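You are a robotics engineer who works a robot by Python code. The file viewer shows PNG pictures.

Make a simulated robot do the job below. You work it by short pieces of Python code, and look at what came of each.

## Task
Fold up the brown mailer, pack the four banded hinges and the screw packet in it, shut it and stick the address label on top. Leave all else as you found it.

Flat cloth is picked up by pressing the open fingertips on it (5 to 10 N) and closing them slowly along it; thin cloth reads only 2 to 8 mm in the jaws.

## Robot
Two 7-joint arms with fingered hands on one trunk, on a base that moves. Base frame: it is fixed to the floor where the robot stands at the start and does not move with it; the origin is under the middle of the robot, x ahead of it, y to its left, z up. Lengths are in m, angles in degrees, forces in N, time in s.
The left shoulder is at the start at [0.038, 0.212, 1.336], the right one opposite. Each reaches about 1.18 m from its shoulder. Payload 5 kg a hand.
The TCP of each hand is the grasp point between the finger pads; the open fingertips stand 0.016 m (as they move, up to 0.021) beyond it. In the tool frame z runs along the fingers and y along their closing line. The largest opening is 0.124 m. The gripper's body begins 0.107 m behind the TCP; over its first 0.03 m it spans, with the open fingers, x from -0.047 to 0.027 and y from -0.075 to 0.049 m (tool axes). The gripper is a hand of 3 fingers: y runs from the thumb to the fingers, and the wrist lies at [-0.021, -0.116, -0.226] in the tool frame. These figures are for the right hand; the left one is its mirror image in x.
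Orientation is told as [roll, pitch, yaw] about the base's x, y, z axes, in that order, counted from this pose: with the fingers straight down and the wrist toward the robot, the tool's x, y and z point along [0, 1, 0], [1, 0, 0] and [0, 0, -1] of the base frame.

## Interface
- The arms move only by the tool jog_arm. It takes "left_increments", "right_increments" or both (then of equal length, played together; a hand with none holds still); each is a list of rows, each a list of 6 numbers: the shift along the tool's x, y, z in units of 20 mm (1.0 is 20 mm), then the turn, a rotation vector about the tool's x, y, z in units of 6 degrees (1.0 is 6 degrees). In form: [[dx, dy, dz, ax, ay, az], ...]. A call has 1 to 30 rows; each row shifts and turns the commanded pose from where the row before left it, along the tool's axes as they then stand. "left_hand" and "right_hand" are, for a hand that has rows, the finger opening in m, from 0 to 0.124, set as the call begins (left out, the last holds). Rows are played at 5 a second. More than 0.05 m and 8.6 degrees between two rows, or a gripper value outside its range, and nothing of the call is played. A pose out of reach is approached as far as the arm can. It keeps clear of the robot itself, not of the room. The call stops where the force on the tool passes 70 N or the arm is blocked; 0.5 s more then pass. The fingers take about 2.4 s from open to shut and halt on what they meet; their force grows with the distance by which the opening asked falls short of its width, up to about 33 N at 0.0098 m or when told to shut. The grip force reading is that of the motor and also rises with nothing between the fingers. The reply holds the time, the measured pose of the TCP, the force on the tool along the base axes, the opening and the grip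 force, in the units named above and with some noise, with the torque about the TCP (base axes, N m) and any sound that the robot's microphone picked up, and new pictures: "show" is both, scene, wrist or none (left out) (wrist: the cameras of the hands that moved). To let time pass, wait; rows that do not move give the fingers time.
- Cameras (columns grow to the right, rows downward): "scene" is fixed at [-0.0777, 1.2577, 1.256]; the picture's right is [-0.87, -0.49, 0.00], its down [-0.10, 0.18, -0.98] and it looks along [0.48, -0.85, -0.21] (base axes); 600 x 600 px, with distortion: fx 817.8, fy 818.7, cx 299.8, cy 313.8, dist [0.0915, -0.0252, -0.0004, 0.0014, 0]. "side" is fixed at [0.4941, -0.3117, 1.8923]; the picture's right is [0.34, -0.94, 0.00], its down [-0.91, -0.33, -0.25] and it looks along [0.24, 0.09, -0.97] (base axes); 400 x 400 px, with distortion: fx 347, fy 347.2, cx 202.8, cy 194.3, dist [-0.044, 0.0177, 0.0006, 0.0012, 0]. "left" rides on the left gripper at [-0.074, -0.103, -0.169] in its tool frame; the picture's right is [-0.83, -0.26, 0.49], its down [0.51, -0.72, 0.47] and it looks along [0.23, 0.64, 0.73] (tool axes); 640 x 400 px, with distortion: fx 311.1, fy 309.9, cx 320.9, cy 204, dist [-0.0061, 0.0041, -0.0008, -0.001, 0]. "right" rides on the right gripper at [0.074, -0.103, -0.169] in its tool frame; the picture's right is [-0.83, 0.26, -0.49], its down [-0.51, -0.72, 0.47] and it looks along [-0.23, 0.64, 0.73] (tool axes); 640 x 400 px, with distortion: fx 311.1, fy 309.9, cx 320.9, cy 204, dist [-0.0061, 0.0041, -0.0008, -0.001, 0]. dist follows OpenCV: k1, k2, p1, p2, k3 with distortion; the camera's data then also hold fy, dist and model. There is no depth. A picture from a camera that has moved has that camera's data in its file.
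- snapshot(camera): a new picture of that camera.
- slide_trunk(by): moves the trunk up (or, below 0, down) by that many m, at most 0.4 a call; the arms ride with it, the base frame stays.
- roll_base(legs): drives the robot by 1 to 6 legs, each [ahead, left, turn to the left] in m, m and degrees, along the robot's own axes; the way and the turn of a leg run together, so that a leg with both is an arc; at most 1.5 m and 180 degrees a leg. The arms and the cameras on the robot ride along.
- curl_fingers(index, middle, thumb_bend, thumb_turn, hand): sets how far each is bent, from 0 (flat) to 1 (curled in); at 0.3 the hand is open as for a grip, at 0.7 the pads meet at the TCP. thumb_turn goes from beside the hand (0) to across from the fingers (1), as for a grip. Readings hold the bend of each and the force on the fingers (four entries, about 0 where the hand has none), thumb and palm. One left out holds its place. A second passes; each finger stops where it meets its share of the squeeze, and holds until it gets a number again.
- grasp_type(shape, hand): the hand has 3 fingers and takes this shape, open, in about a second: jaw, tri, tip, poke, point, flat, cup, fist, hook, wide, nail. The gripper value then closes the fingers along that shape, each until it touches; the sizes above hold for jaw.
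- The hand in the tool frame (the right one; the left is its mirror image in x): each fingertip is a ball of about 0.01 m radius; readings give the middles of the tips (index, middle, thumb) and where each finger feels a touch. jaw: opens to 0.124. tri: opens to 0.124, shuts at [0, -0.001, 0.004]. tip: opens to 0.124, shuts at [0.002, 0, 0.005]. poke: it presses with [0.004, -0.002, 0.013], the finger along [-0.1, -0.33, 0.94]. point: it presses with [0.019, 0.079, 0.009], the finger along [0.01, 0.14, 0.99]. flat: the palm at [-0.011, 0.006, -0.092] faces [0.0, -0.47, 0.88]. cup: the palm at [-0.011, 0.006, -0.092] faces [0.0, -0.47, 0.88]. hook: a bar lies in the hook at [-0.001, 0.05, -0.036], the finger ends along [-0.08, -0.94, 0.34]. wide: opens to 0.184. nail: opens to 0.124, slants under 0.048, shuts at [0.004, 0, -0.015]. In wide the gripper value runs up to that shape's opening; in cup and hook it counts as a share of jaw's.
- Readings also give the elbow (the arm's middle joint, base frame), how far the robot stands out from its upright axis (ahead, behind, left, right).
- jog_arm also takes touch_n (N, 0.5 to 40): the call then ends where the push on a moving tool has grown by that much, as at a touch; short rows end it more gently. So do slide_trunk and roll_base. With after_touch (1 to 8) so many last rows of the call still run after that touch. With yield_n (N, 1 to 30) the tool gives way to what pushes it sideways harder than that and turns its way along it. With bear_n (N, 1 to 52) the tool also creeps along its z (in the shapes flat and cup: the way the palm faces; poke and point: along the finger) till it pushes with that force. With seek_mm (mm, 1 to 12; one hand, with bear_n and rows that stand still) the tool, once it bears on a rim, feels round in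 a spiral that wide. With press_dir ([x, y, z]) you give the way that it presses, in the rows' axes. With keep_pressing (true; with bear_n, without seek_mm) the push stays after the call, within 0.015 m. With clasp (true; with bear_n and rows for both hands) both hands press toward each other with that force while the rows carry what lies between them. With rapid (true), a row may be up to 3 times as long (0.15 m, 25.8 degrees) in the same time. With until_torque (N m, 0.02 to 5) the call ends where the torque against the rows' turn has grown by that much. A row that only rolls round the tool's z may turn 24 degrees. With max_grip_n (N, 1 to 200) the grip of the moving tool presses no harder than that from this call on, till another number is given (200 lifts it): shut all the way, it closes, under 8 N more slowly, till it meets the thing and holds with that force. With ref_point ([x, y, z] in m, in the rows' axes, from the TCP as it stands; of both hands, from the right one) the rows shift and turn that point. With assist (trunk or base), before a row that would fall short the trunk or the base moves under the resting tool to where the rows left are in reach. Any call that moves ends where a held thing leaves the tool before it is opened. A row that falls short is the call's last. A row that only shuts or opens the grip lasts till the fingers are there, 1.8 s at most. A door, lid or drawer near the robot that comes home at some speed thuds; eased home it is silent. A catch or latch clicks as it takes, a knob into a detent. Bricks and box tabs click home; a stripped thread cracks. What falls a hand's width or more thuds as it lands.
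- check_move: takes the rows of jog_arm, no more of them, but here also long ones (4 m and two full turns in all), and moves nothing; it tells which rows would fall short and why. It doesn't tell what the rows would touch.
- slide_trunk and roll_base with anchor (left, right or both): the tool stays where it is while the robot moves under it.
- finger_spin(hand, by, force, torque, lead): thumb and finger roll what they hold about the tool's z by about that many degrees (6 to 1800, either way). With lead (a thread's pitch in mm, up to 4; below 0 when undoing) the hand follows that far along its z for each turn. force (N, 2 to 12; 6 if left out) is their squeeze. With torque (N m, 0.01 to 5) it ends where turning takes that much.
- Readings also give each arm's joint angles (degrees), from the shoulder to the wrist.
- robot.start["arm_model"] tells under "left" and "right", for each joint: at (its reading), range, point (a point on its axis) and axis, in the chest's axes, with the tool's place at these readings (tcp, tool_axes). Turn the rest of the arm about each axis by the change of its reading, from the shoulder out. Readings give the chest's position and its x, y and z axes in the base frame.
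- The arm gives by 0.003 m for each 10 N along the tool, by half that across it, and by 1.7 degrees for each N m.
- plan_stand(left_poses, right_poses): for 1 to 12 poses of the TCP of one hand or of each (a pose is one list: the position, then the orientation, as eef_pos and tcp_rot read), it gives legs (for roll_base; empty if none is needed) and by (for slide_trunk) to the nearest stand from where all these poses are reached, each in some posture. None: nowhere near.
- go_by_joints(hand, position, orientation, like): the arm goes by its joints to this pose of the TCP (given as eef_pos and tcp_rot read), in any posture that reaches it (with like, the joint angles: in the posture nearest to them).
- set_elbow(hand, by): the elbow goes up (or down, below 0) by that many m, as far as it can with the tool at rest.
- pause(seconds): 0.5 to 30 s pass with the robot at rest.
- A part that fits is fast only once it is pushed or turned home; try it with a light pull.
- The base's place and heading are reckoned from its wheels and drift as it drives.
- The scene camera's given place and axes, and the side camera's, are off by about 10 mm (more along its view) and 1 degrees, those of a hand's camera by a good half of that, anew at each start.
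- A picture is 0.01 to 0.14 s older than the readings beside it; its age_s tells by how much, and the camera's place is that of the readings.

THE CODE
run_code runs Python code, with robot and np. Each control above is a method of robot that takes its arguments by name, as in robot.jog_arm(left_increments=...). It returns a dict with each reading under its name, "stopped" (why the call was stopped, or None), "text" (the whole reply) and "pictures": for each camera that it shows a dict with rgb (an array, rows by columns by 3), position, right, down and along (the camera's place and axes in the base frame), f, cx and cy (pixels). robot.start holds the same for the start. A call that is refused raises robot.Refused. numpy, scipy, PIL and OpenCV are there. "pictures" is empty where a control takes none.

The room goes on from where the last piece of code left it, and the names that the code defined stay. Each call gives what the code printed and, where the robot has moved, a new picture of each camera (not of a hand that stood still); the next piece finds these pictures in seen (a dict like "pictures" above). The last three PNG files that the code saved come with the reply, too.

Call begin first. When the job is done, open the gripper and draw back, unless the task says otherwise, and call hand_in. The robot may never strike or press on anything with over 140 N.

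Request:
begin()

```text
The code runs in /workdir/runs/start0.
t: 0.0
left_eef_pos: [0.6638, -0.0808, 1.0354]
left_tcp_rot: [0.0, -0.1, 0.0]
left_force: [0.7, 0.2, 0.6]
left_wrist_torque: [0.03, -0.02, 0.01]
left_grip_width: 0.1238
left_grip_force: 0.1
left_shape: jaw
left_bend: [0.3, 0.3, 0.3, 0.97]
left_finger forces: [0.1, 0.0, 0.0, 0.0, 0.0, 0.0]
left_fingertips: [[-0.0087, 0.0711, 0.0043], [0.0158, 0.0714, 0.005], [-0.0004, -0.0717, 0.0018]]
left_joint angles: [79.1, 21.5, -69.1, 110.9, 32.1, -99.0, 72.6]
left_elbow: [0.4486, 0.3558, 1.1388]
right_eef_pos: [0.5473, -0.6261, 1.012]
right_tcp_rot: [0.0, 0.0, 0.0]
right_force: [0.0, -0.2, -0.9]
right_wrist_torque: [-0.02, 0.0, 0.03]
right_grip_width: 0.1236
right_grip_force: 0.0
right_shape: jaw
right_bend: [0.3, 0.3, 0.3, 0.97]
right_finger forces: [0.1, 0.0, 0.0, 0.0, 0.1, 0.0]
right_fingertips: [[0.0092, 0.0709, 0.0044], [-0.0165, 0.0721, 0.0047], [0.0005, -0.0721, 0.0018]]
right_joint angles: [50.6, 9.5, 54.6, 108.6, 8.3, -114.7, -51.3]
right_elbow: [0.3182, -0.3205, 0.9628]
trunk travel left (down, up): [-0.52, 0.043]
robot x, y, heading: [0.0003, -0.0034, 0.2]
stands out: [0.759, 0.26, 0.437, 0.712]
chest position: [0.0187, -0.0003, 1.343]
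chest axes: [[0.9604, 0.0, -0.2786], [0.0, 1.0, 0.0], [0.2786, 0.0, 0.9604]]
at 0 s; pictures: scene, right, left, side
```

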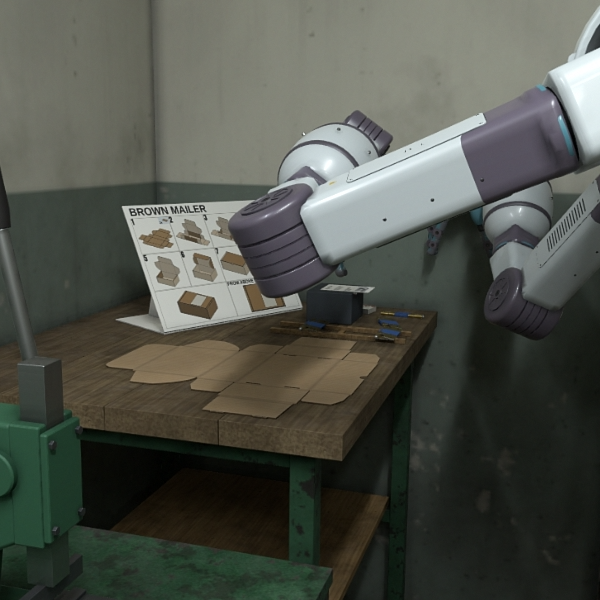

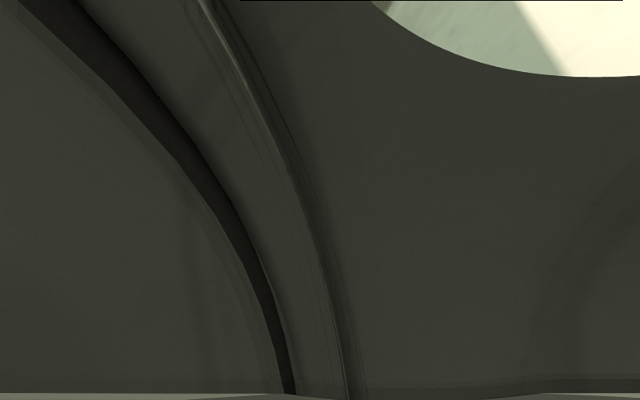

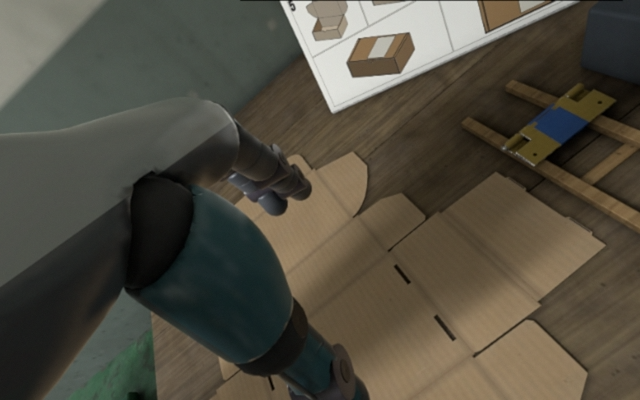

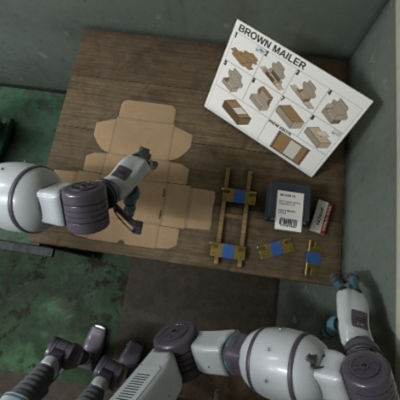

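```python
import numpy as np, cv2, json, time
from PIL import Image
print(robot.start.keys())
for k,v in robot.start.items():
    if k not in ('pictures','text'): print(k, v)
for n,p in robot.start['pictures'].items():
    print(n, {k:(v if k!='rgb' else v.shape) for k,v in p.items()})
P=robot.start['pictures']
def save(img,name,scale=1,crop=None):
    if crop is not None:
        x0,y0,x1,y1=crop; img=img[y0:y1,x0:x1]
    if scale!=1: img=cv2.resize(img,None,fx=scale,fy=scale,interpolation=cv2.INTER_CUBIC)
    Image.fromarray(img).save(name)
save(P['side']['rgb'],'a.png',3)
save(P['scene']['rgb'],'b.png',3,(90,180,450,450))
save(P['side']['rgb'],'c.png',6,(195,10,385,190))
```

```text
dict_keys(['stopped', 'text', 't', 'left_eef_pos', 'left_tcp_rot', 'left_force', 'left_wrist_torque', 'left_grip_width', 'left_grip_force', 'left_shape', 'left_bend', 'left_finger forces', 'left_fingertips', 'left_joint angles', 'left_elbow', 'right_eef_pos', 'right_tcp_rot', 'right_force', 'right_wrist_torque', 'right_grip_width', 'right_grip_force', 'right_shape', 'right_bend', 'right_finger forces', 'right_fingertips', 'right_joint angles', 'right_elbow', 'trunk travel left (down, up)', 'robot x, y, heading', 'stands out', 'chest position', 'chest axes', 'pictures', 'arm_model'])
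stopped None
t 0.0
left_eef_pos [0.6638, -0.0808, 1.0354]
left_tcp_rot [0.0, -0.1, 0.0]
left_force [0.7, 0.2, 0.6]
left_wrist_torque [0.03, -0.02, 0.01]
left_grip_width 0.1238
left_grip_force 0.1
left_shape jaw
left_bend [0.3, 0.3, 0.3, 0.97]
left_finger forces [0.1, 0.0, 0.0, 0.0, 0.0, 0.0]
left_fingertips [[-0.0087, 0.0711, 0.0043], [0.0158, 0.0714, 0.005], [-0.0004, -0.0717, 0.0018]]
left_joint angles [79.1, 21.5, -69.1, 110.9, 32.1, -99.0, 72.6]
left_elbow [0.4486, 0.3558, 1.1388]
right_eef_pos [0.5473, -0.6261, 1.012]
right_tcp_rot [0.0, 0.0, 0.0]
right_force [0.0, -0.2, -0.9]
right_wrist_torque [-0.02, 0.0, 0.03]
right_grip_width 0.1236
right_grip_force 0.0
right_shape jaw
right_bend [0.3, 0.3, 0.3, 0.97]
right_finger forces [0.1, 0.0, 0.0, 0.0, 0.1, 0.0]
right_fingertips [[0.0092, 0.0709, 0.0044], [-0.0165, 0.0721, 0.0047], [0.0005, -0.0721, 0.0018]]
right_joint angles [50.6, 9.5, 54.6, 108.6, 8.3, -114.7, -51.3]
right_elbow [0.3182, -0.3205, 0.9628]
trunk travel left (down, up) [-0.52, 0.043]
robot x, y, heading [0.0003, -0.0034, 0.2]
stands out [0.759, 0.26, 0.437, 0.712]
chest position [0.0187, -0.0003, 1.343]
chest axes [[0.9604, 0.0, -0.2786], [0.0, 1.0, 0.0], [0.2786, 0.0, 0.9604]]
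arm_model {'left': {'at': [79.08, 21.49, -69.09, 110.87, 32.1, -98.99, 72.59], 'range': [[-66.0, 170.0], [-23.0, 147.0], [-147.0, 147.0], [2.0, 144.0], [-164.0, 164.0], [-115.0, 115.0], [-172.0, 172.0]], 'point': [[0.02, 0.1279, 0.0], [0.02, 0.2117, 0.0], [0.1511, 0.2643, -0.0253], [0.4716, 0.3558, -0.074], [0.5147, 0.2237, -0.0297], [0.5302, -0.0594, 0.0693], [0.5743, -0.0593, 0.0364]], 'axis': [[0.0, -1.0, 0.0], [0.1894, 0.0, 0.9819], [-0.9137, -0.3663, 0.1762], [-0.0485, -0.3321, -0.942], [-0.0517, 0.9427, -0.3297], [-0.5712, -0.2987, -0.7645], [-0.801, -0.0003, 0.5986]], 'slides': [False, False, False, False, False, False, False], 'tcp': [0.7044, -0.0806, -0.1149], 'tool_axes': [[0.0, 1.0, 0.0005], [0.9602, -0.0002, 0.2794], [0.2794, 0.0005, -0.9602]]}, 'right': {'at': [50.64, 9.53, 54.62, 108.6, 8.35, -114.68, -51.32], 'range': [[-66.0, 170.0], [-23.0, 147.0], [-147.0, 147.0], [2.0, 144.0], [-164.0, 164.0], [-115.0, 115.0], [-172.0, 172.0]], 'point': [[0.02, -0.128, 0.0], [0.02, -0.2117, 0.0], [0.1294, -0.2355, -0.0898], [0.3942, -0.3198, -0.2801], [0.424, -0.4349, -0.1957], [0.4258, -0.6479, 0.016], [0.4699, -0.6479, -0.017]], 'axis': [[0.0, -1.0, 0.0], [-0.6342, 0.0, -0.7732], [0.7625, -0.1655, -0.6255], [-0.5912, -0.571, -0.5696], [0.006, -0.7093, 0.7049], [-0.4678, -0.625, -0.6249], [0.8005, 0.0, -0.5993]], 'slides': [False, False, False, False, False, False, False], 'tcp': [0.5999, -0.6265, -0.1683], 'tool_axes': [[-0.0001, 1.0, 0.0], [0.9604, 0.0001, 0.2787], [0.2787, 0.0, -0.9604]]}}
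scene {'position': array([-0.0777,  1.2577,  1.256 ]), 'right': array([-0.8708, -0.4916,  0.    ]), 'down': array([-0.104 ,  0.1842, -0.9774]), 'along': array([ 0.4805, -0.8511, -0.2116]), 'f': 817.8, 'cx': 299.8, 'cy': 313.8, 'fy': 818.7, 'dist': array([ 0.0915, -0.0252, -0.0004,  0.0014,  0.    ]), 'model': 'radial', 'age_s': 0.033, 'rgb': (600, 600, 3)}
right {'position': array([ 0.4448, -0.5528,  1.1806]), 'right': array([ 0.2619, -0.8299,  0.4926]), 'down': array([-0.7208, -0.5076, -0.4719]), 'along': array([ 0.6417, -0.2315, -0.7312]), 'f': 311.1, 'cx': 320.9, 'cy': 204.0, 'fy': 309.9, 'dist': array([-0.0061,  0.0041, -0.0008, -0.001 ,  0.    ]), 'model': 'radial', 'age_s': 0.036, 'rgb': (400, 640, 3)}
left {'position': array([ 0.558 , -0.1545,  1.204 ]), 'right': array([-0.2613, -0.8301, -0.4926]), 'down': array([-0.7215,  0.507 , -0.4716]), 'along': array([ 0.6412,  0.2322, -0.7314]), 'f': 311.1, 'cx': 320.9, 'cy': 204.0, 'fy': 309.9, 'dist': array([-0.0061,  0.0041, -0.0008, -0.001 ,  0.    ]), 'model': 'radial', 'age_s': 0.042, 'rgb': (400, 640, 3)}
side {'position': array([ 0.4941, -0.3117,  1.8923]), 'right': array([ 0.3449, -0.9387,  0.    ]), 'down': array([-0.9084, -0.3338, -0.2519]), 'along': array([ 0.2364,  0.0869, -0.9678]), 'f': 347.0, 'cx': 202.8, 'cy': 194.3, 'fy': 347.2, 'dist': array([-0.044 ,  0.0177,  0.0006,  0.0012,  0.    ]), 'model': 'radial', 'age_s': 0.036, 'rgb': (400, 400, 3)}
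at 0 s; pictures: a.png, b.png, c.png
```

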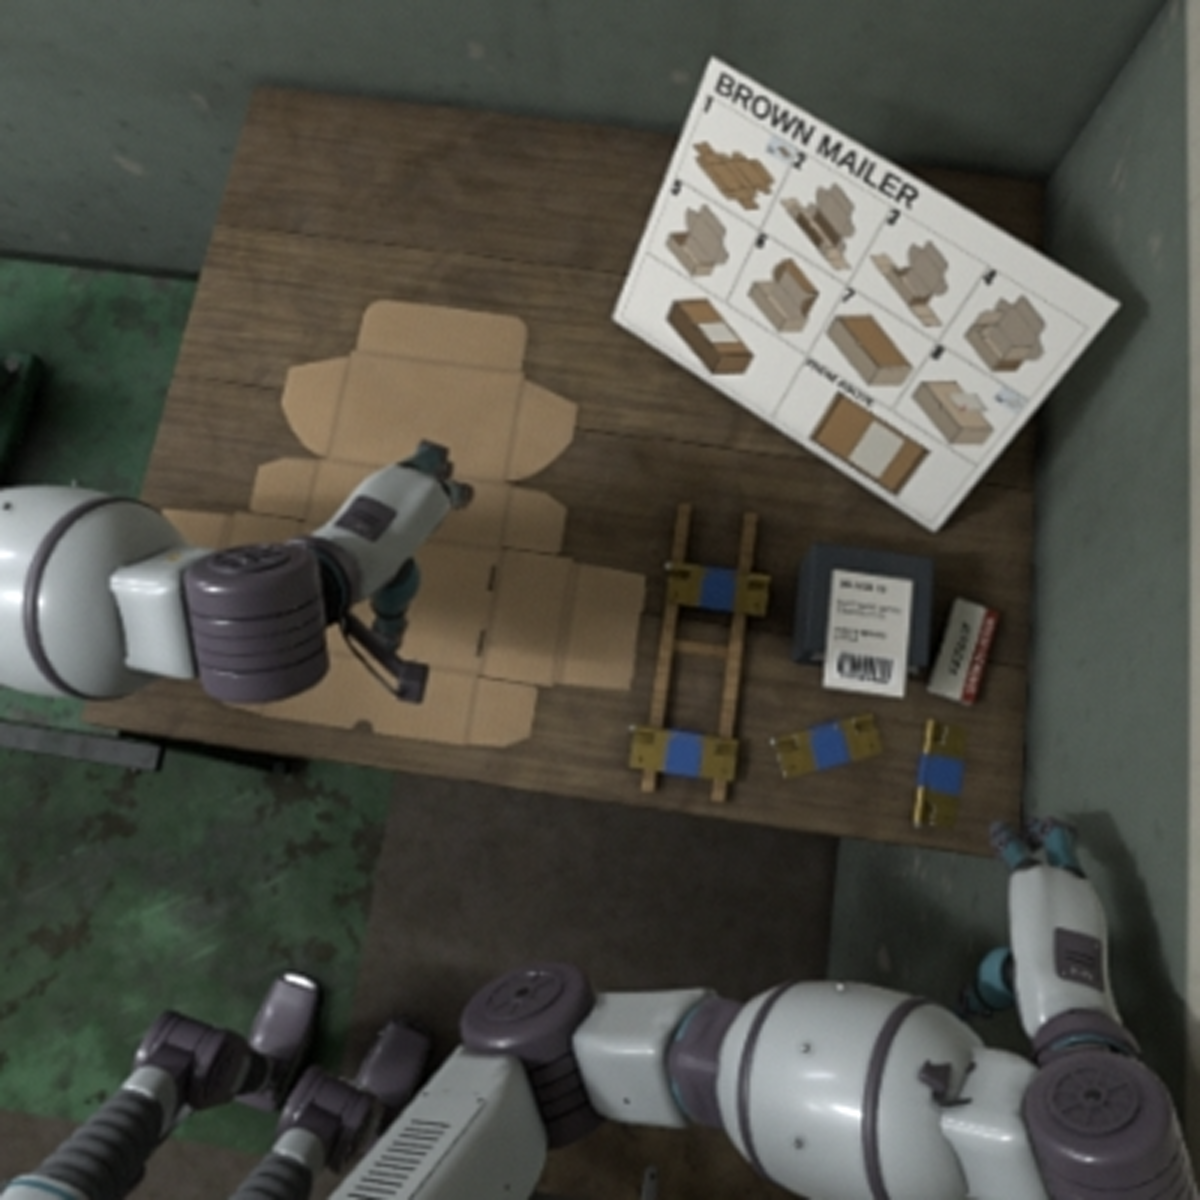

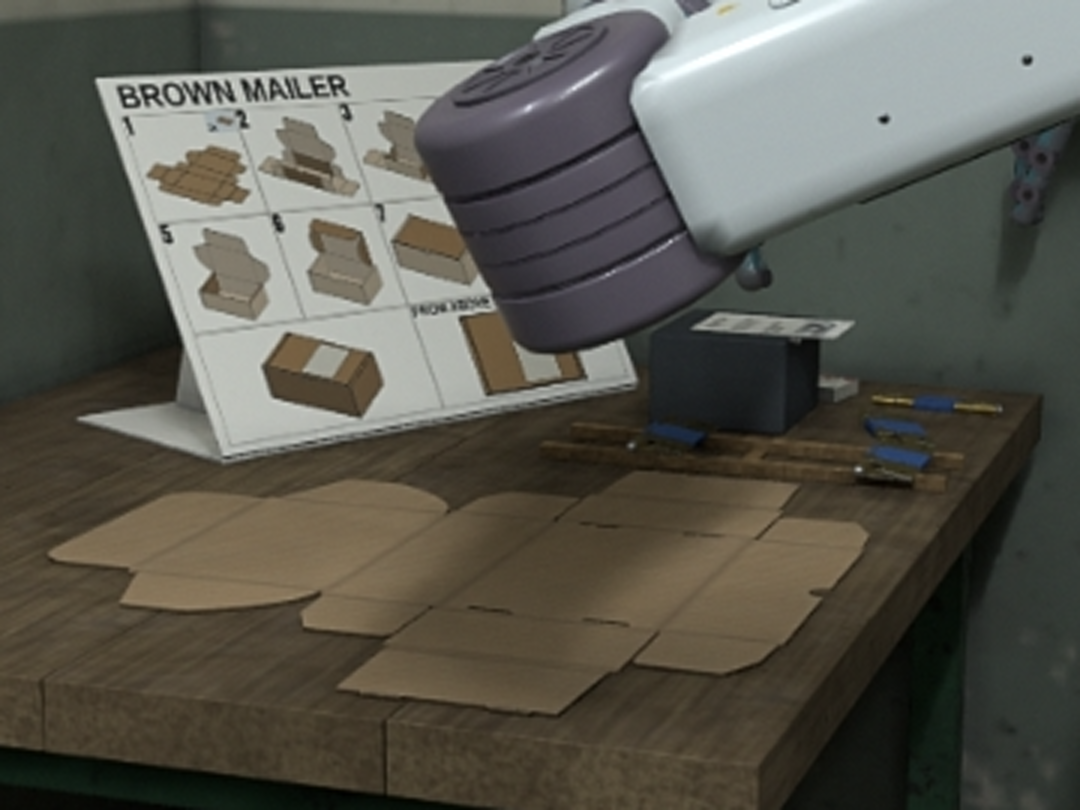

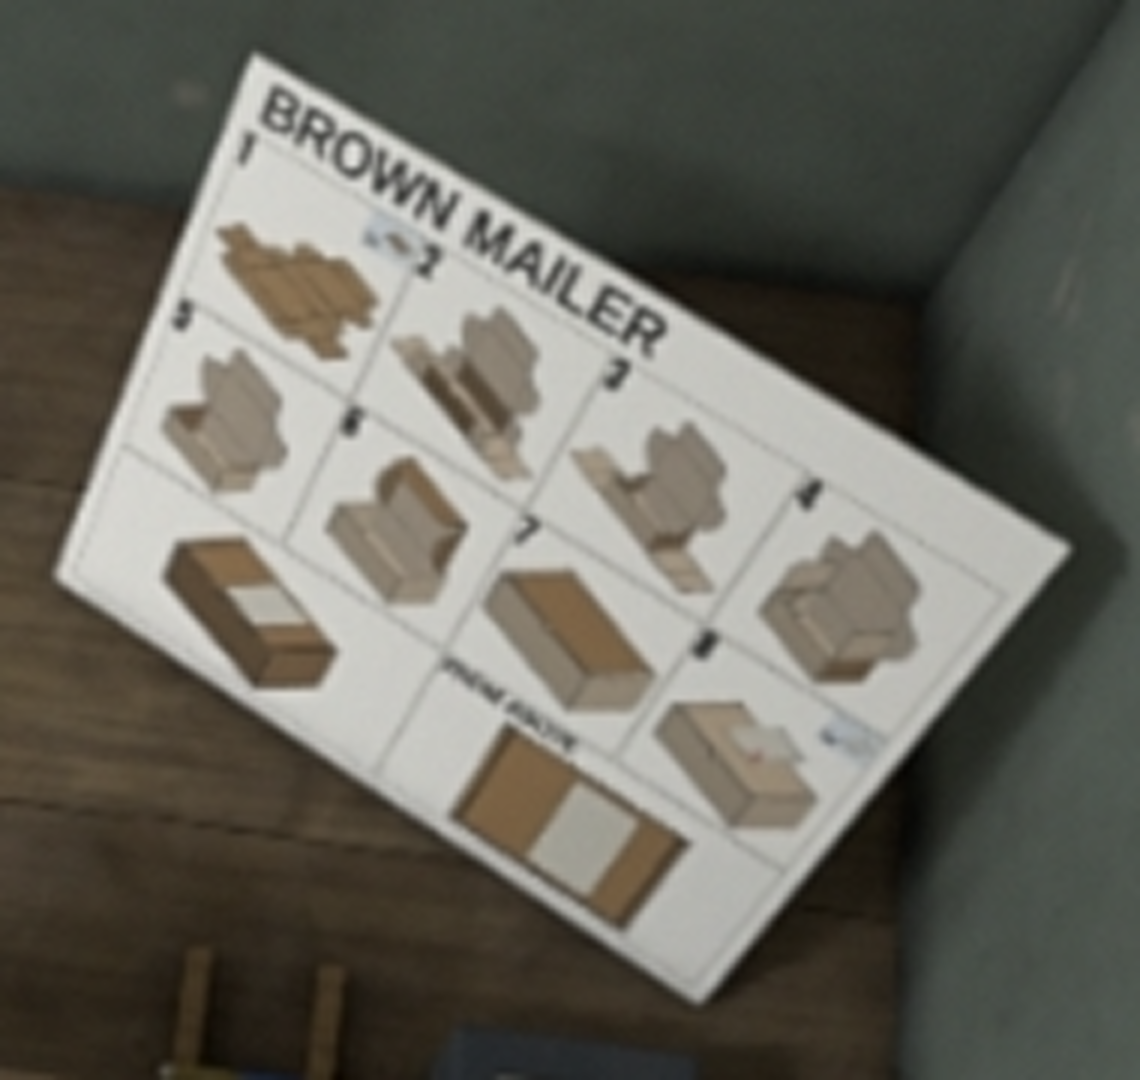

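```python
lib = r'''
import numpy as np, cv2, time
from PIL import Image
from scipy.spatial.transform import Rotation as Rot, Slerp
np.set_printoptions(precision=4,suppress=True,linewidth=160)
R0=np.array([[0,1,0],[1,0,0],[0,0,-1.]]).T
def rpy2R(r): return Rot.from_euler('xyz',r,degrees=True).as_matrix()@R0
def R2rpy(R): return Rot.from_matrix(R@R0.T).as_euler('xyz',degrees=True)
def rv(axis,deg):
    a=np.array(axis,float); return Rot.from_rotvec(a/np.linalg.norm(a)*np.radians(deg)).as_matrix()
def unit(v):
    v=np.array(v,float); return v/np.linalg.norm(v)
def save(img,name,scale=1,crop=None):
    if crop is not None:
        x0,y0,x1,y1=crop; img=img[max(y0,0):y1,max(x0,0):x1]
    if scale!=1: img=cv2.resize(img,None,fx=scale,fy=scale,interpolation=cv2.INTER_CUBIC)
    Image.fromarray(np.ascontiguousarray(img)).save(name)
def camK(c): return np.array([[c['f'],0,c['cx']],[0,c.get('fy',c['f']),c['cy']],[0,0,1.]])
def camR(c):
    M=np.array([c['right'],c['down'],c['along']],float); u,s,vt=np.linalg.svd(M); return u@vt
def proj(c,X):
    X=np.array(X,float).reshape(-1,3)
    Y=(X-np.array(c['position']))@camR(c).T
    x=Y[:,0]/Y[:,2]; y=Y[:,1]/Y[:,2]; k1,k2,p1,p2,k3=c['dist']
    r2=x*x+y*y; f=1+k1*r2+k2*r2*r2+k3*r2**3
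    xd=x*f+2*p1*x*y+p2*(r2+2*x*x); yd=y*f+p1*(r2+2*y*y)+2*p2*x*y
    return np.stack([xd*c['f']+c['cx'],yd*c['fy']+c['cy']],1)
def ray(c,uv):
    p=cv2.undistortPoints(np.array(uv,float).reshape(-1,1,2),camK(c),np.array(c['dist'],float)).reshape(-1,2)
    d=np.c_[p,np.ones(len(p))]@camR(c)
    return d/np.linalg.norm(d,axis=1,keepdims=True)
def onz(c,uv,z):
    d=ray(c,uv); o=np.array(c['position']); t=(z-o[2])/d[:,2]; return o+d*t[:,None]
def tri(obs):
    A=np.zeros((3,3)); b=np.zeros(3)
    for c,uv in obs:
        d=ray(c,uv)[0]; M=np.eye(3)-np.outer(d,d); A+=M; b+=M@np.array(c['position'])
    X=np.linalg.solve(A,b)
    return X,[np.round(proj(c,X)[0]-np.array(uv),1) for c,uv in obs]
'''
open('/workdir/lib1.py','w').write(lib)
exec(lib)
sc,sd,lf=P['scene'],P['side'],P['left']
# mailer corners
print(tri([(sc,(90+557/3,180+714/3)),(sd,(160/3,630/3))]))
print('right wing far corner',tri([(sc,(90+632/3,180+472/3)),(sd,(645/3,574/3)),(lf,(497,172))]))
print('right wing near corner',tri([(sc,(90+799/3,180+483/3)),(sd,(630/3,690/3)),(lf,(606,245))]))
print('sheet corner',tri([(sc,(90+222/3,180+461/3)),(sd,(613/3,319/3)),(lf,(333,113))]))
print('table near right',tri([(sc,(90+1042/3,180+394/3)),(sd,(1020/3,860/3))]))
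print('table near left',tri([(sc,(90+760/3,180+765/3)),(sd,(85/3,720/3))]))
```

```text
(array([0.5483, 0.2145, 0.8248]), [array([3.5, 0.9]), array([-0.2, -1.8])])
right wing far corner (array([ 0.7758, -0.2577,  0.8306]), [array([-0.1, -1.7]), array([2.5, 0.9]), array([-6.4,  5.4])])
right wing near corner (array([ 0.6518, -0.2837,  0.8314]), [array([ 0.7, -1.4]), array([2. , 1.6]), array([-12.7,   2.2])])
sheet corner (array([ 1.0448, -0.1203,  0.8388]), [array([-0.8, -3. ]), array([ 1.5, -0.7]), array([0.7, 5.7])])
table near right (array([ 0.6274, -0.7031,  0.8179]), [array([-0.8, -0. ]), array([0.1, 0.7])])
table near left (array([0.4276, 0.2393, 0.8295]), [array([-2.1, -0.4]), array([-0.,  1.])])
at 0 s; pictures: none, as the robot has not moved
```

```python
lib2 = r'''
S={'r':robot.start}
def upd(r):
    S['r']={**S['r'],**r}; S['last']=r; return r
def pose(h):
    r=S['r']; return np.array(r[h+'_eef_pos'],float), rpy2R(r[h+'_tcp_rot'])
def brief(r=None,hands=('left','right')):
    r=S['r']
    s='t=%.1f stop=%s'%(r['t'],r.get('stopped'))
    for h in hands:
        s+='\n  %s p=%s rpy=%s F=%s T=%s w=%.4f g=%.1f ff=%s'%(h[0].upper(),r[h+'_eef_pos'],r[h+'_tcp_rot'],r[h+'_force'],r[h+'_wrist_torque'],r[h+'_grip_width'],r[h+'_grip_force'],r[h+'_finger forces'])
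    known=set(robot.start.keys())
    ex={k:v for k,v in S.get('last',{}).items() if k not in known}
    if ex: s+='\n  extra: '+str(ex)
    print(s)
def rows_between(p0,Ra,p1,Rb,n):
    rows=[]; w=Rot.from_matrix(Ra.T@Rb).as_rotvec(); R=Ra.copy(); dp=(np.array(p1)-p0)/n
    for i in range(n):
        rows.append(list(R.T@dp/0.02)+list(np.degrees(w/n)/6)); R=R@Rot.from_rotvec(w/n).as_matrix()
    return rows
def nsteps(p0,Ra,p1,Rb,step,ang):
    a=np.degrees(np.linalg.norm(Rot.from_matrix(Ra.T@Rb).as_rotvec()))
    return max(1,int(np.ceil(np.linalg.norm(np.array(p1)-p0)/step-1e-6)),int(np.ceil(a/ang-1e-6)))
def path_rows(h,wps,step=0.025,ang=6,start=None):
    p,R=start if start is not None else pose(h); rows=[]
    for q,Q in wps:
        q=p if q is None else np.array(q,float); Q=R if Q is None else Q
        rows+=rows_between(p,R,q,Q,nsteps(p,R,q,Q,step,ang)); p,R=q,Q
    return [[float(x) for x in r] for r in rows]
def jog(h,rows,hand=None,**kw):
    r=None
    for i in range(0,len(rows),30):
        a={h+'_increments':rows[i:i+30]}
        if hand is not None and i==0: a[h+'_hand']=hand
        r=upd(robot.jog_arm(**a,**kw))
        if r['stopped']: break
    return r
def move(h,p=None,R=None,step=0.025,ang=6,hand=None,**kw):
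    return jog(h,path_rows(h,[(p,R)],step,ang),hand,**kw)
def check(h,wps,step=0.05,ang=8):
    rows=path_rows(h,wps,step,ang)
    if len(rows)>30: rows=path_rows(h,wps,step*3,ang*3)
    return robot.check_move(**{h+'_increments':rows})['text']
def snap(c): return robot.snapshot(camera=c)['pictures'][c]
AM=robot.start['arm_model']
def fk(h,q,chest=None):
    m=AM[h]; R=np.eye(3); t=np.zeros(3); pts=[]; axs=[]
    for i in range(7):
        a=np.array(m['axis'][i]); p=np.array(m['point'][i])
        pts.append(R@p+t); axs.append(R@a)
        Ri=rv(a,q[i]-m['at'][i]); ti=p-Ri@p
        t=R@ti+t; R=R@Ri
    tcp=R@np.array(m['tcp'])+t; T=R@np.array(m['tool_axes']).T
    cp,cA=chest if chest is not None else (np.array(S['r']['chest position']),np.array(S['r']['chest axes']).T)
    return cA@tcp+cp, cA@T, np.array(pts)@cA.T+cp, np.array(axs)@cA.T
'''
open('/workdir/lib2.py','w').write(lib2)
exec(lib2)
for h in ('left','right'):
    print(fk(h,robot.start[h+'_joint angles'])[:3])
print('sheet TL',tri([(sc,(90+97/3,180+78/3)),(sd,(712/3,58/3))]))
print('sheet BR',tri([(sc,(90+637/3,180+386/3)),(sd,(935/3,530/3))]))
print(onz(sd,np.array([[255,88],[1048,178],[1020,860],[85,720]])/3,0.825))
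```

```text
(array([ 0.6631, -0.0809,  1.0366]), array([[ 0.0003,  1.    ,  0.0012],
       [ 1.    , -0.0003,  0.0006],
       [ 0.0006,  0.0012, -1.    ]]), array([[ 0.0379,  0.1276,  1.3374],
       [ 0.0379,  0.2114,  1.3374],
       [ 0.1568,  0.264 ,  1.2767],
       [ 0.4511,  0.3556,  1.1407],
       [ 0.5047,  0.2235,  1.1712],
       [ 0.547 , -0.0597,  1.262 ],
       [ 0.5802, -0.0596,  1.2181]]))
(array([ 0.5478, -0.6265,  1.0137]), array([[ 0.    ,  1.    , -0.0015],
       [ 1.    , -0.    ,  0.0005],
       [ 0.0005, -0.0015, -1.    ]]), array([[ 0.0379, -0.1283,  1.3374],
       [ 0.0379, -0.212 ,  1.3374],
       [ 0.1179, -0.2357,  1.2206],
       [ 0.319 , -0.3198,  0.9639],
       [ 0.3713, -0.4349,  1.0366],
       [ 0.4323, -0.6479,  1.2393],
       [ 0.4654, -0.6479,  1.1953]]))
sheet TL (array([ 1.1818, -0.1598,  1.1032]), [array([-0.8, -0.6]), array([0.1, 0.8])])
sheet BR (array([ 0.9267, -0.5267,  0.8273]), [array([-1.5, -0.4]), array([0.1, 1.2])])
[[ 1.1949  0.4094  0.825 ]
 [ 1.4051 -0.5361  0.825 ]
 [ 0.6284 -0.6997  0.825 ]
 [ 0.4301  0.243   0.825 ]]
at 0 s; pictures: none, as the robot has not moved
```

```python
lib3=r'''
def _camtool(h):
    c=robot.start['pictures'][h]; p=np.array(robot.start[h+'_eef_pos']); R=rpy2R(robot.start[h+'_tcp_rot'])
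    return R.T@(np.array(c['position'])-p), camR(c)@R
CT={h:_camtool(h) for h in ('left','right')}
def lookpose(h,campos,target,px,Rn):
    c=robot.start['pictures'][h]; t,M=CT[h]
    d=unit([(px[0]-c['cx'])/c['f'],(px[1]-c['cy'])/c['fy'],1])@M
    a=Rn@d; b=unit(np.array(target)-np.array(campos)); ax=np.cross(a,b)
    R=rv(ax,np.degrees(np.arctan2(np.linalg.norm(ax),a@b)))@Rn
    return np.array(campos)-R@t,R
'''
open('/workdir/lib3.py','w').write(lib3); exec(lib3)
print(CT)
shc=np.array([1.054,-0.343,0.966]); shn=unit([-0.847,0.245,0.469])
p,R=lookpose('left',shc+0.33*shn,shc,(470,170),rpy2R([0,-20,0]))
print(p,R2rpy(R))
print(check('left',[(p,R)]))
```

```text
{'left': (array([-0.0737, -0.1055, -0.1688]), array([[-0.8301, -0.2622,  0.4922],
       [ 0.507 , -0.7223,  0.4703],
       [ 0.2322,  0.6399,  0.7325]])), 'right': (array([ 0.0733, -0.1025, -0.1686]), array([[-0.8299,  0.2619, -0.4926],
       [-0.5076, -0.7208,  0.4719],
       [-0.2315,  0.6417,  0.7312]]))}
[ 0.9479 -0.1981  1.0171] [ -3.2467 -27.7069  -0.0322]
every row is in reach
left fingertips at the last pose, as now bent (base frame): [[1.012, -0.207, 1.046], [1.013, -0.182, 1.044], [0.884, -0.198, 0.981]]
at 0 s; pictures: scene, side
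```

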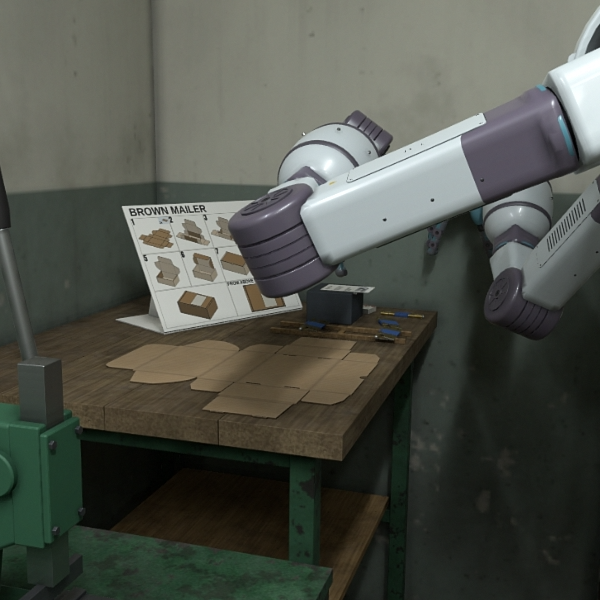

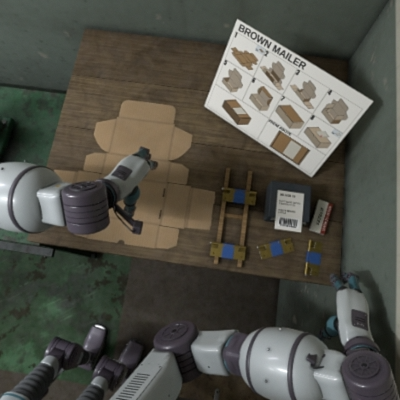

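```python
r=upd(robot.grasp_type(shape='fist',hand='left')); print(r['text'])
r=move('left',p,R,show='wrist'); print(r['text'])
c=snap('left'); save(c['rgb'],'a.png',2)
print([np.dot(np.array(x)-shc,shn) for x in [p]])
```

```text
t: 1.6
left_eef_pos: [0.6636, -0.0808, 1.0355]
left_tcp_rot: [0.0, -0.2, 0.0]
left_force: [-0.2, -0.2, 0.1]
left_wrist_torque: [0.04, -0.01, 0.03]
left_grip_width: 0.0
left_grip_force: 0.0
left_shape: fist
left_bend: [0.97, 0.98, 0.87, 0.69]
left_finger forces: [0.0, 0.0, 0.1, 0.1, 0.0, 0.1]
left_fingertips: [[-0.0084, -0.0081, -0.0647], [0.014, -0.0087, -0.0658], [-0.0266, 0.0257, -0.0236]]
left_joint angles: [79.1, 21.5, -69.1, 110.9, 32.1, -99.0, 72.6]
left_elbow: [0.4486, 0.3558, 1.1388]
right_eef_pos: [0.5472, -0.6261, 1.012]
right_tcp_rot: [0.0, 0.0, 0.0]
right_force: [0.2, -0.6, 0.0]
right_wrist_torque: [-0.01, 0.0, -0.04]
right_grip_width: 0.1239
right_grip_force: 0.1
right_shape: jaw
right_bend: [0.3, 0.3, 0.3, 0.97]
right_finger forces: [0.1, 0.1, 0.0, 0.0, 0.0, 0.0]
right_fingertips: [[0.0092, 0.0709, 0.0044], [-0.0165, 0.0721, 0.0047], [0.0005, -0.0721, 0.0018]]
right_joint angles: [50.6, 9.5, 54.6, 108.6, 8.4, -114.7, -51.3]
right_elbow: [0.3182, -0.3205, 0.9628]
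trunk travel left (down, up): [-0.52, 0.043]
robot x, y, heading: [0.0003, -0.0034, 0.2]
stands out: [0.717, 0.26, 0.437, 0.712]
chest position: [0.0186, -0.0003, 1.343]
chest axes: [[0.9604, 0.0, -0.2785], [0.0, 1.0, 0.0], [0.2785, 0.0, 0.9604]]
t: 4.7
left_eef_pos: [0.9487, -0.1956, 1.0188]
left_tcp_rot: [-3.1, -27.4, -0.1]
left_force: [-0.1, 0.5, -0.6]
left_wrist_torque: [0.01, -0.01, -0.01]
left_grip_width: 0.0
left_grip_force: 0.0
left_shape: fist
left_bend: [1.0, 1.0, 0.84, 0.83]
left_finger forces: [0.0, 0.1, 0.0, 0.1, 0.0, 0.1]
left_fingertips: [[-0.0079, -0.0062, -0.0695], [0.0143, -0.008, -0.069], [-0.0269, 0.0202, -0.023]]
left_joint angles: [83.7, 2.4, -75.1, 64.2, 5.0, -60.4, 74.6]
left_elbow: [0.4861, 0.1985, 1.1623]
right_eef_pos: [0.5492, -0.6261, 1.0139]
right_tcp_rot: [0.0, 0.1, 0.0]
right_force: [0.3, 0.3, -0.6]
right_wrist_torque: [0.01, 0.02, -0.02]
right_grip_width: 0.1239
right_grip_force: 0.1
right_shape: jaw
right_bend: [0.3, 0.3, 0.3, 0.97]
right_finger forces: [0.0, 0.1, 0.0, 0.1, 0.0, 0.0]
right_fingertips: [[0.0092, 0.0709, 0.0044], [-0.0165, 0.0721, 0.0047], [0.0005, -0.0721, 0.0018]]
right_joint angles: [50.5, 9.5, 54.6, 108.5, 8.3, -114.6, -51.4]
right_elbow: [0.3202, -0.3188, 0.9648]
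left joints allow a turn about the tool's z of: [50.0, -70.0]
trunk travel left (down, up): [-0.52, 0.043]
robot x, y, heading: [0.0003, -0.0034, 0.2]
stands out: [0.971, 0.26, 0.287, 0.712]
chest position: [0.0183, 0.0001, 1.341]
chest axes: [[0.961, 0.0001, -0.2767], [0.0, 1.0, 0.0002], [0.2767, -0.0001, 0.961]]
[np.float64(0.14957582737445632)]
at 5 s; pictures: scene, left, side, a.png
```

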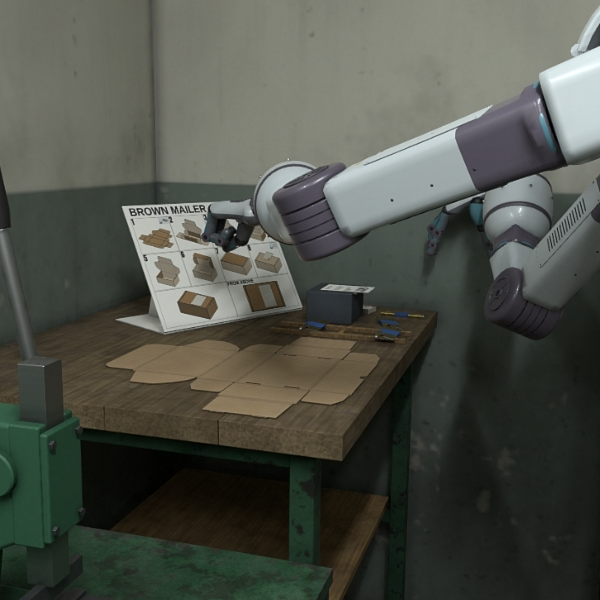

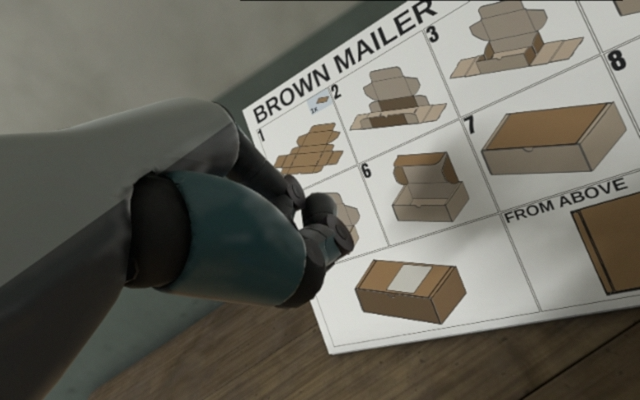

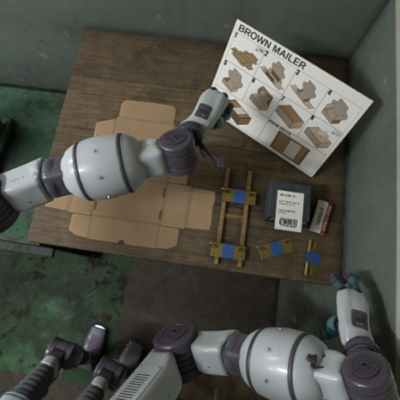

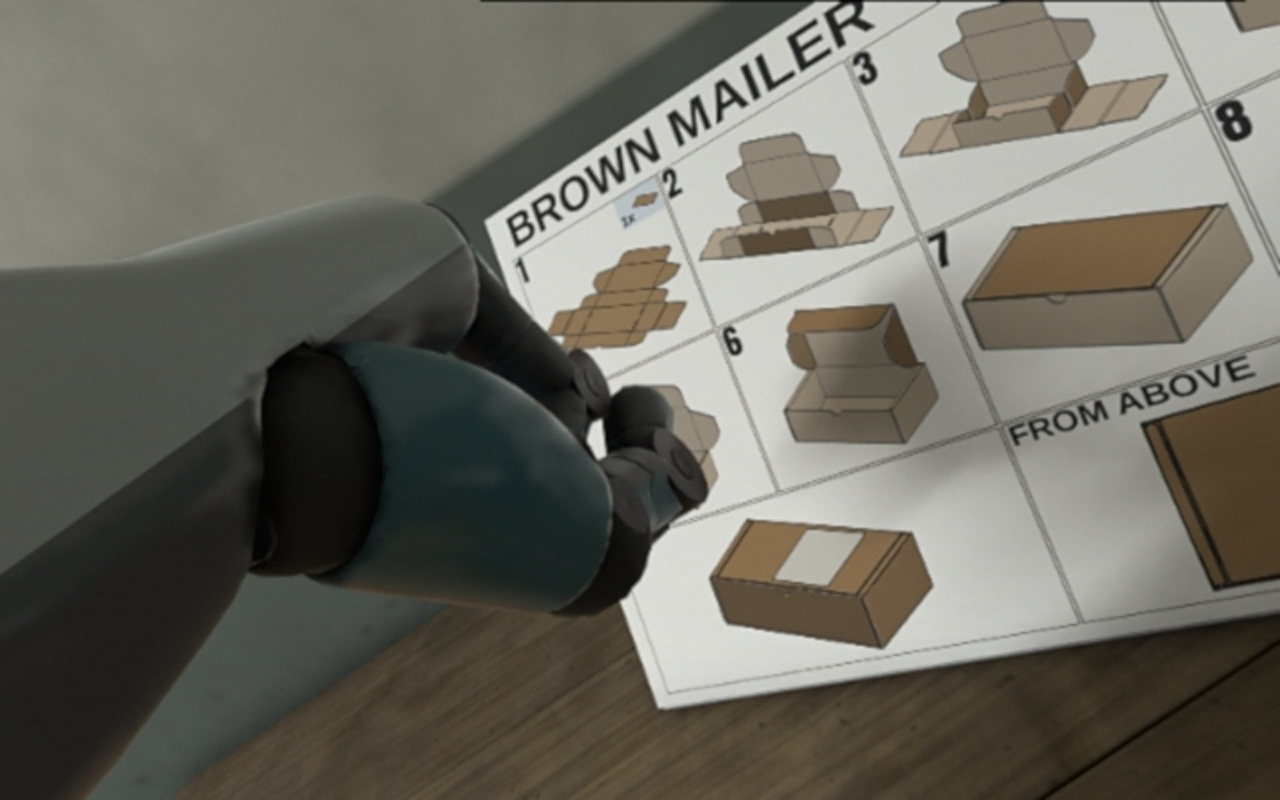

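```python
su=unit([-0.278,-0.96,0]); sv=unit([0.451,-0.131,0.882])
def rect(c,O,u,v,ur,vr,res=0.0004):
    U,V=np.meshgrid(np.arange(ur[0],ur[1],res),np.arange(vr[1],vr[0],-res))
    X=O+U[...,None]*u+V[...,None]*v
    uv=proj(c,X.reshape(-1,3)).reshape(U.shape+(2,)).astype(np.float32)
    return cv2.remap(c['rgb'],uv[...,0],uv[...,1],cv2.INTER_CUBIC)
tg=shc+0.10*su+0.03*sv
p,R=lookpose('left',tg+0.30*shn-0.06*su+0.02*sv,tg,(480,190),rpy2R([0,-25,-20]))
print(p,R2rpy(R),(p-shc)@shn); print(check('left',[(p,R)]))
move('left',p,R); brief()
c=snap('left'); save(rect(c,shc,su,sv,(-0.1,0.25),(-0.17,0.17),0.0003),'a.png')
tg=shc-0.12*su+0.04*sv
p,R=lookpose('left',tg+0.26*shn-0.06*su+0.02*sv,tg,(480,170),rpy2R([0,-25,-20]))
print(p,R2rpy(R),(p-shc)@shn)
move('left',p,R); brief()
c=snap('left'); save(rect(c,shc,su,sv,(-0.23,0.05),(-0.08,0.17),0.00025),'b.png')
```

```text
[ 0.9999 -0.2934  1.0565] [  1.1391 -29.2087 -17.5917] 0.10053827104238183
every row is in reach
left fingertips at the last pose, as now bent (base frame): [[0.958, -0.293, 1.111], [0.962, -0.271, 1.11], [0.996, -0.324, 1.084]]
t=6.8 stop=None
  L p=[1.0004, -0.2966, 1.0544] rpy=[0.8, -29.6, -17.5] F=[-0.6, 0.2, 0.8] T=[0.03, -0.03, 0.03] w=0.0000 g=0.0 ff=[0.0, 0.0, 0.0, 0.0, 0.0, 0.0]
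  R p=[0.5489, -0.6257, 1.0127] rpy=[0.0, 0.0, 0.0] F=[-0.5, 0.2, -0.5] T=[0.01, -0.02, -0.01] w=0.1239 g=0.1 ff=[0.0, 0.0, 0.0, 0.0, 0.2, 0.0]
  extra: {"left joints allow a turn about the tool's z of": [20.0, -40.0]}
[ 1.0944 -0.0916  1.0372] [  1.6107 -25.8895 -18.0615] 0.06086830847111964
t=9.3 stop=None
  L p=[1.0933, -0.0906, 1.0386] rpy=[1.9, -25.8, -18.3] F=[0.1, -0.1, 0.1] T=[0.01, 0.01, -0.02] w=0.0000 g=0.1 ff=[0.0, 0.0, 0.0, 0.0, 0.0, 0.0]
  R p=[0.5491, -0.6255, 1.0127] rpy=[0.0, 0.0, 0.0] F=[0.4, 0.2, -0.5] T=[0.02, -0.02, -0.01] w=0.1239 g=0.0 ff=[0.0, 0.0, 0.0, 0.0, 0.0, 0.0]
  extra: {"left joints allow a turn about the tool's z of": [0.0, -40.0]}
at 9 s; pictures: scene, left, side, a.png, b.png
```

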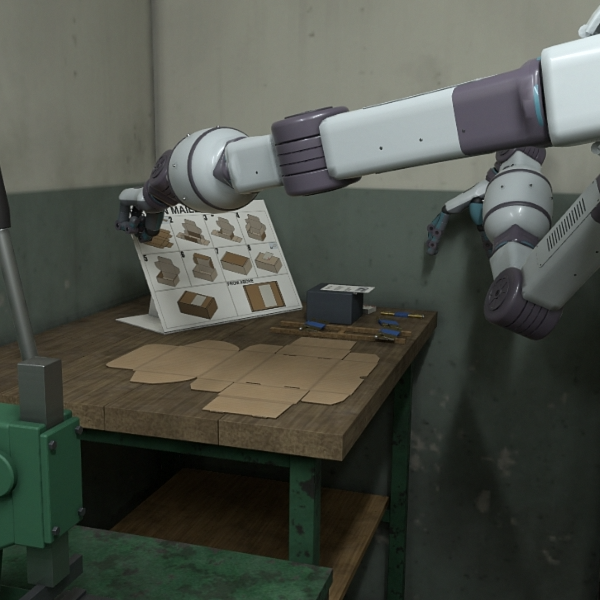

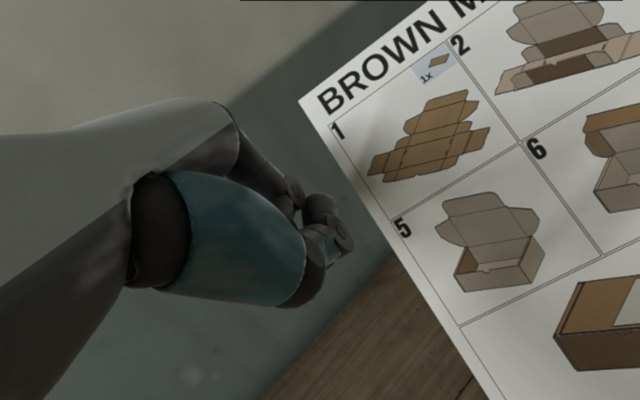

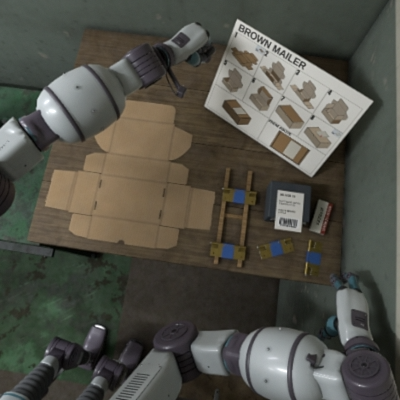

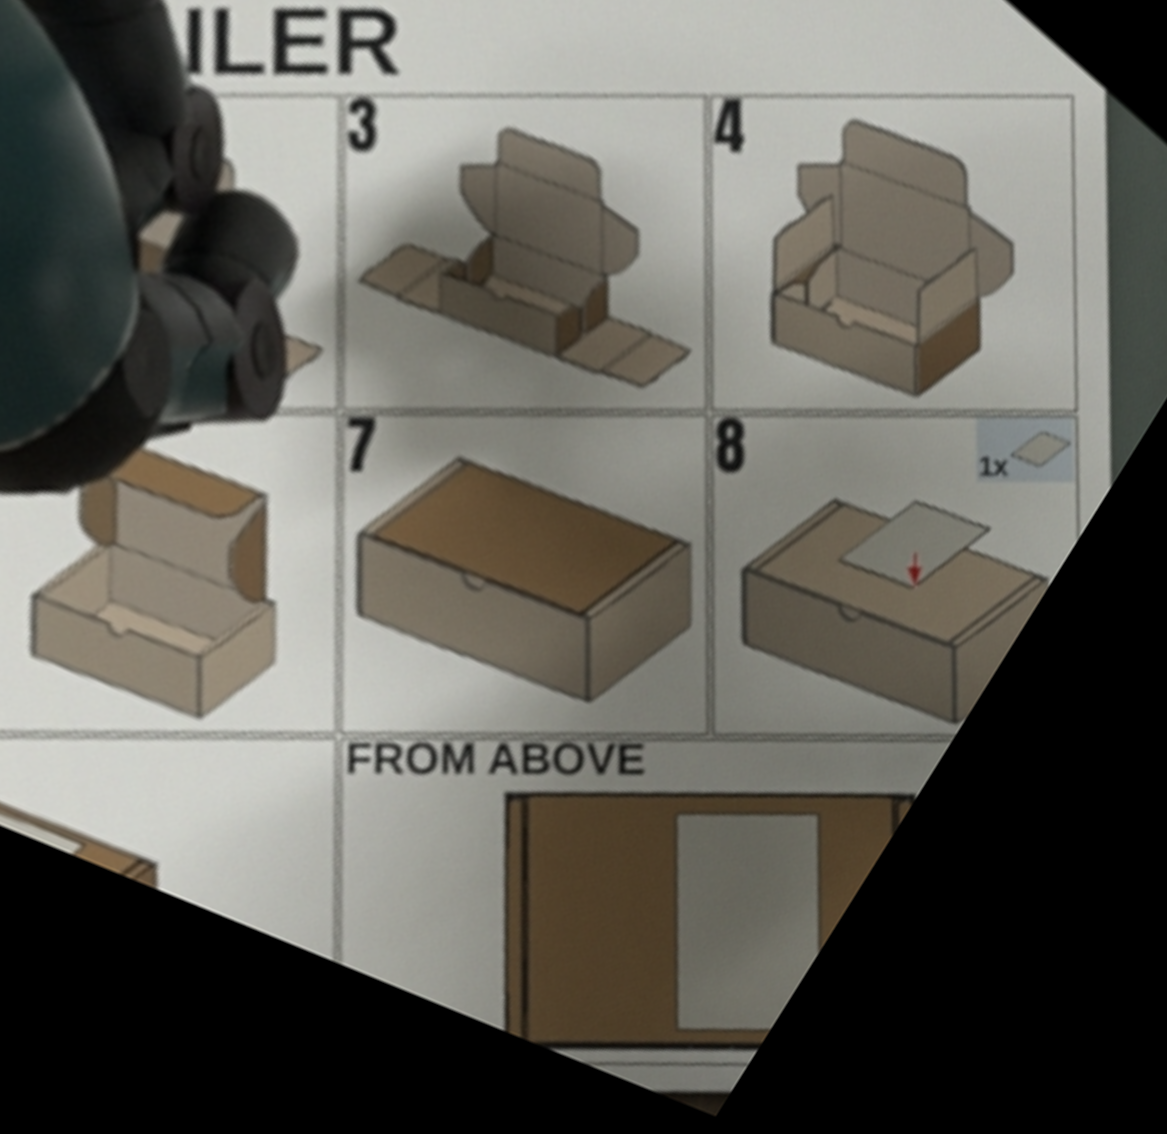

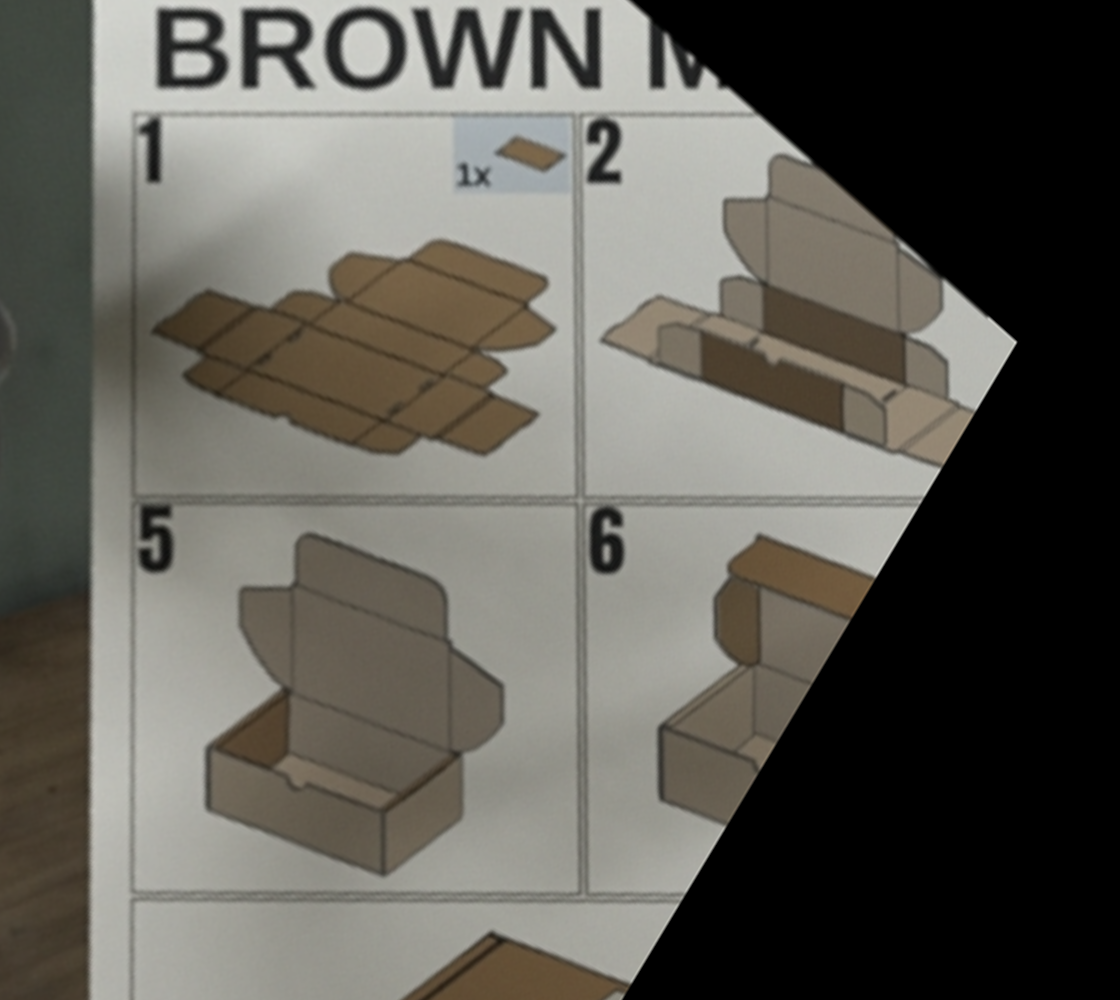

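```python
VIEWS={}
VIEWS['side0']=snap('side'); VIEWS['scene0']=snap('scene')
th=np.radians(14); ex=np.array([np.cos(th),np.sin(th),0]); ey=np.array([-np.sin(th),np.cos(th),0]); ez=np.array([0,0,1.])
O=np.array([0.66,-0.04,0.828])
save(rect(VIEWS['side0'],O,-ey,ex,(-0.35,0.70),(-0.2,0.45),0.0008),'a.png')
move('left',[0.85,-0.05,1.12],rpy2R([0,-10,0]))
tg=np.array([0.80,0.0,0.828])
p,R=lookpose('left',[0.62,0.10,1.27],tg,(480,200),rpy2R([0,10,20]))
print(p,R2rpy(R)); print(check('left',[(p,R)]))
```

```text
[0.6754 0.1668 1.0763] [-8.1118 10.4599 15.859 ]
every row is in reach
left fingertips at the last pose, as now bent (base frame): [[0.682, 0.17, 1.145], [0.673, 0.19, 1.142], [0.706, 0.15, 1.098]]
at 13 s; pictures: scene, left, side, a.png
```

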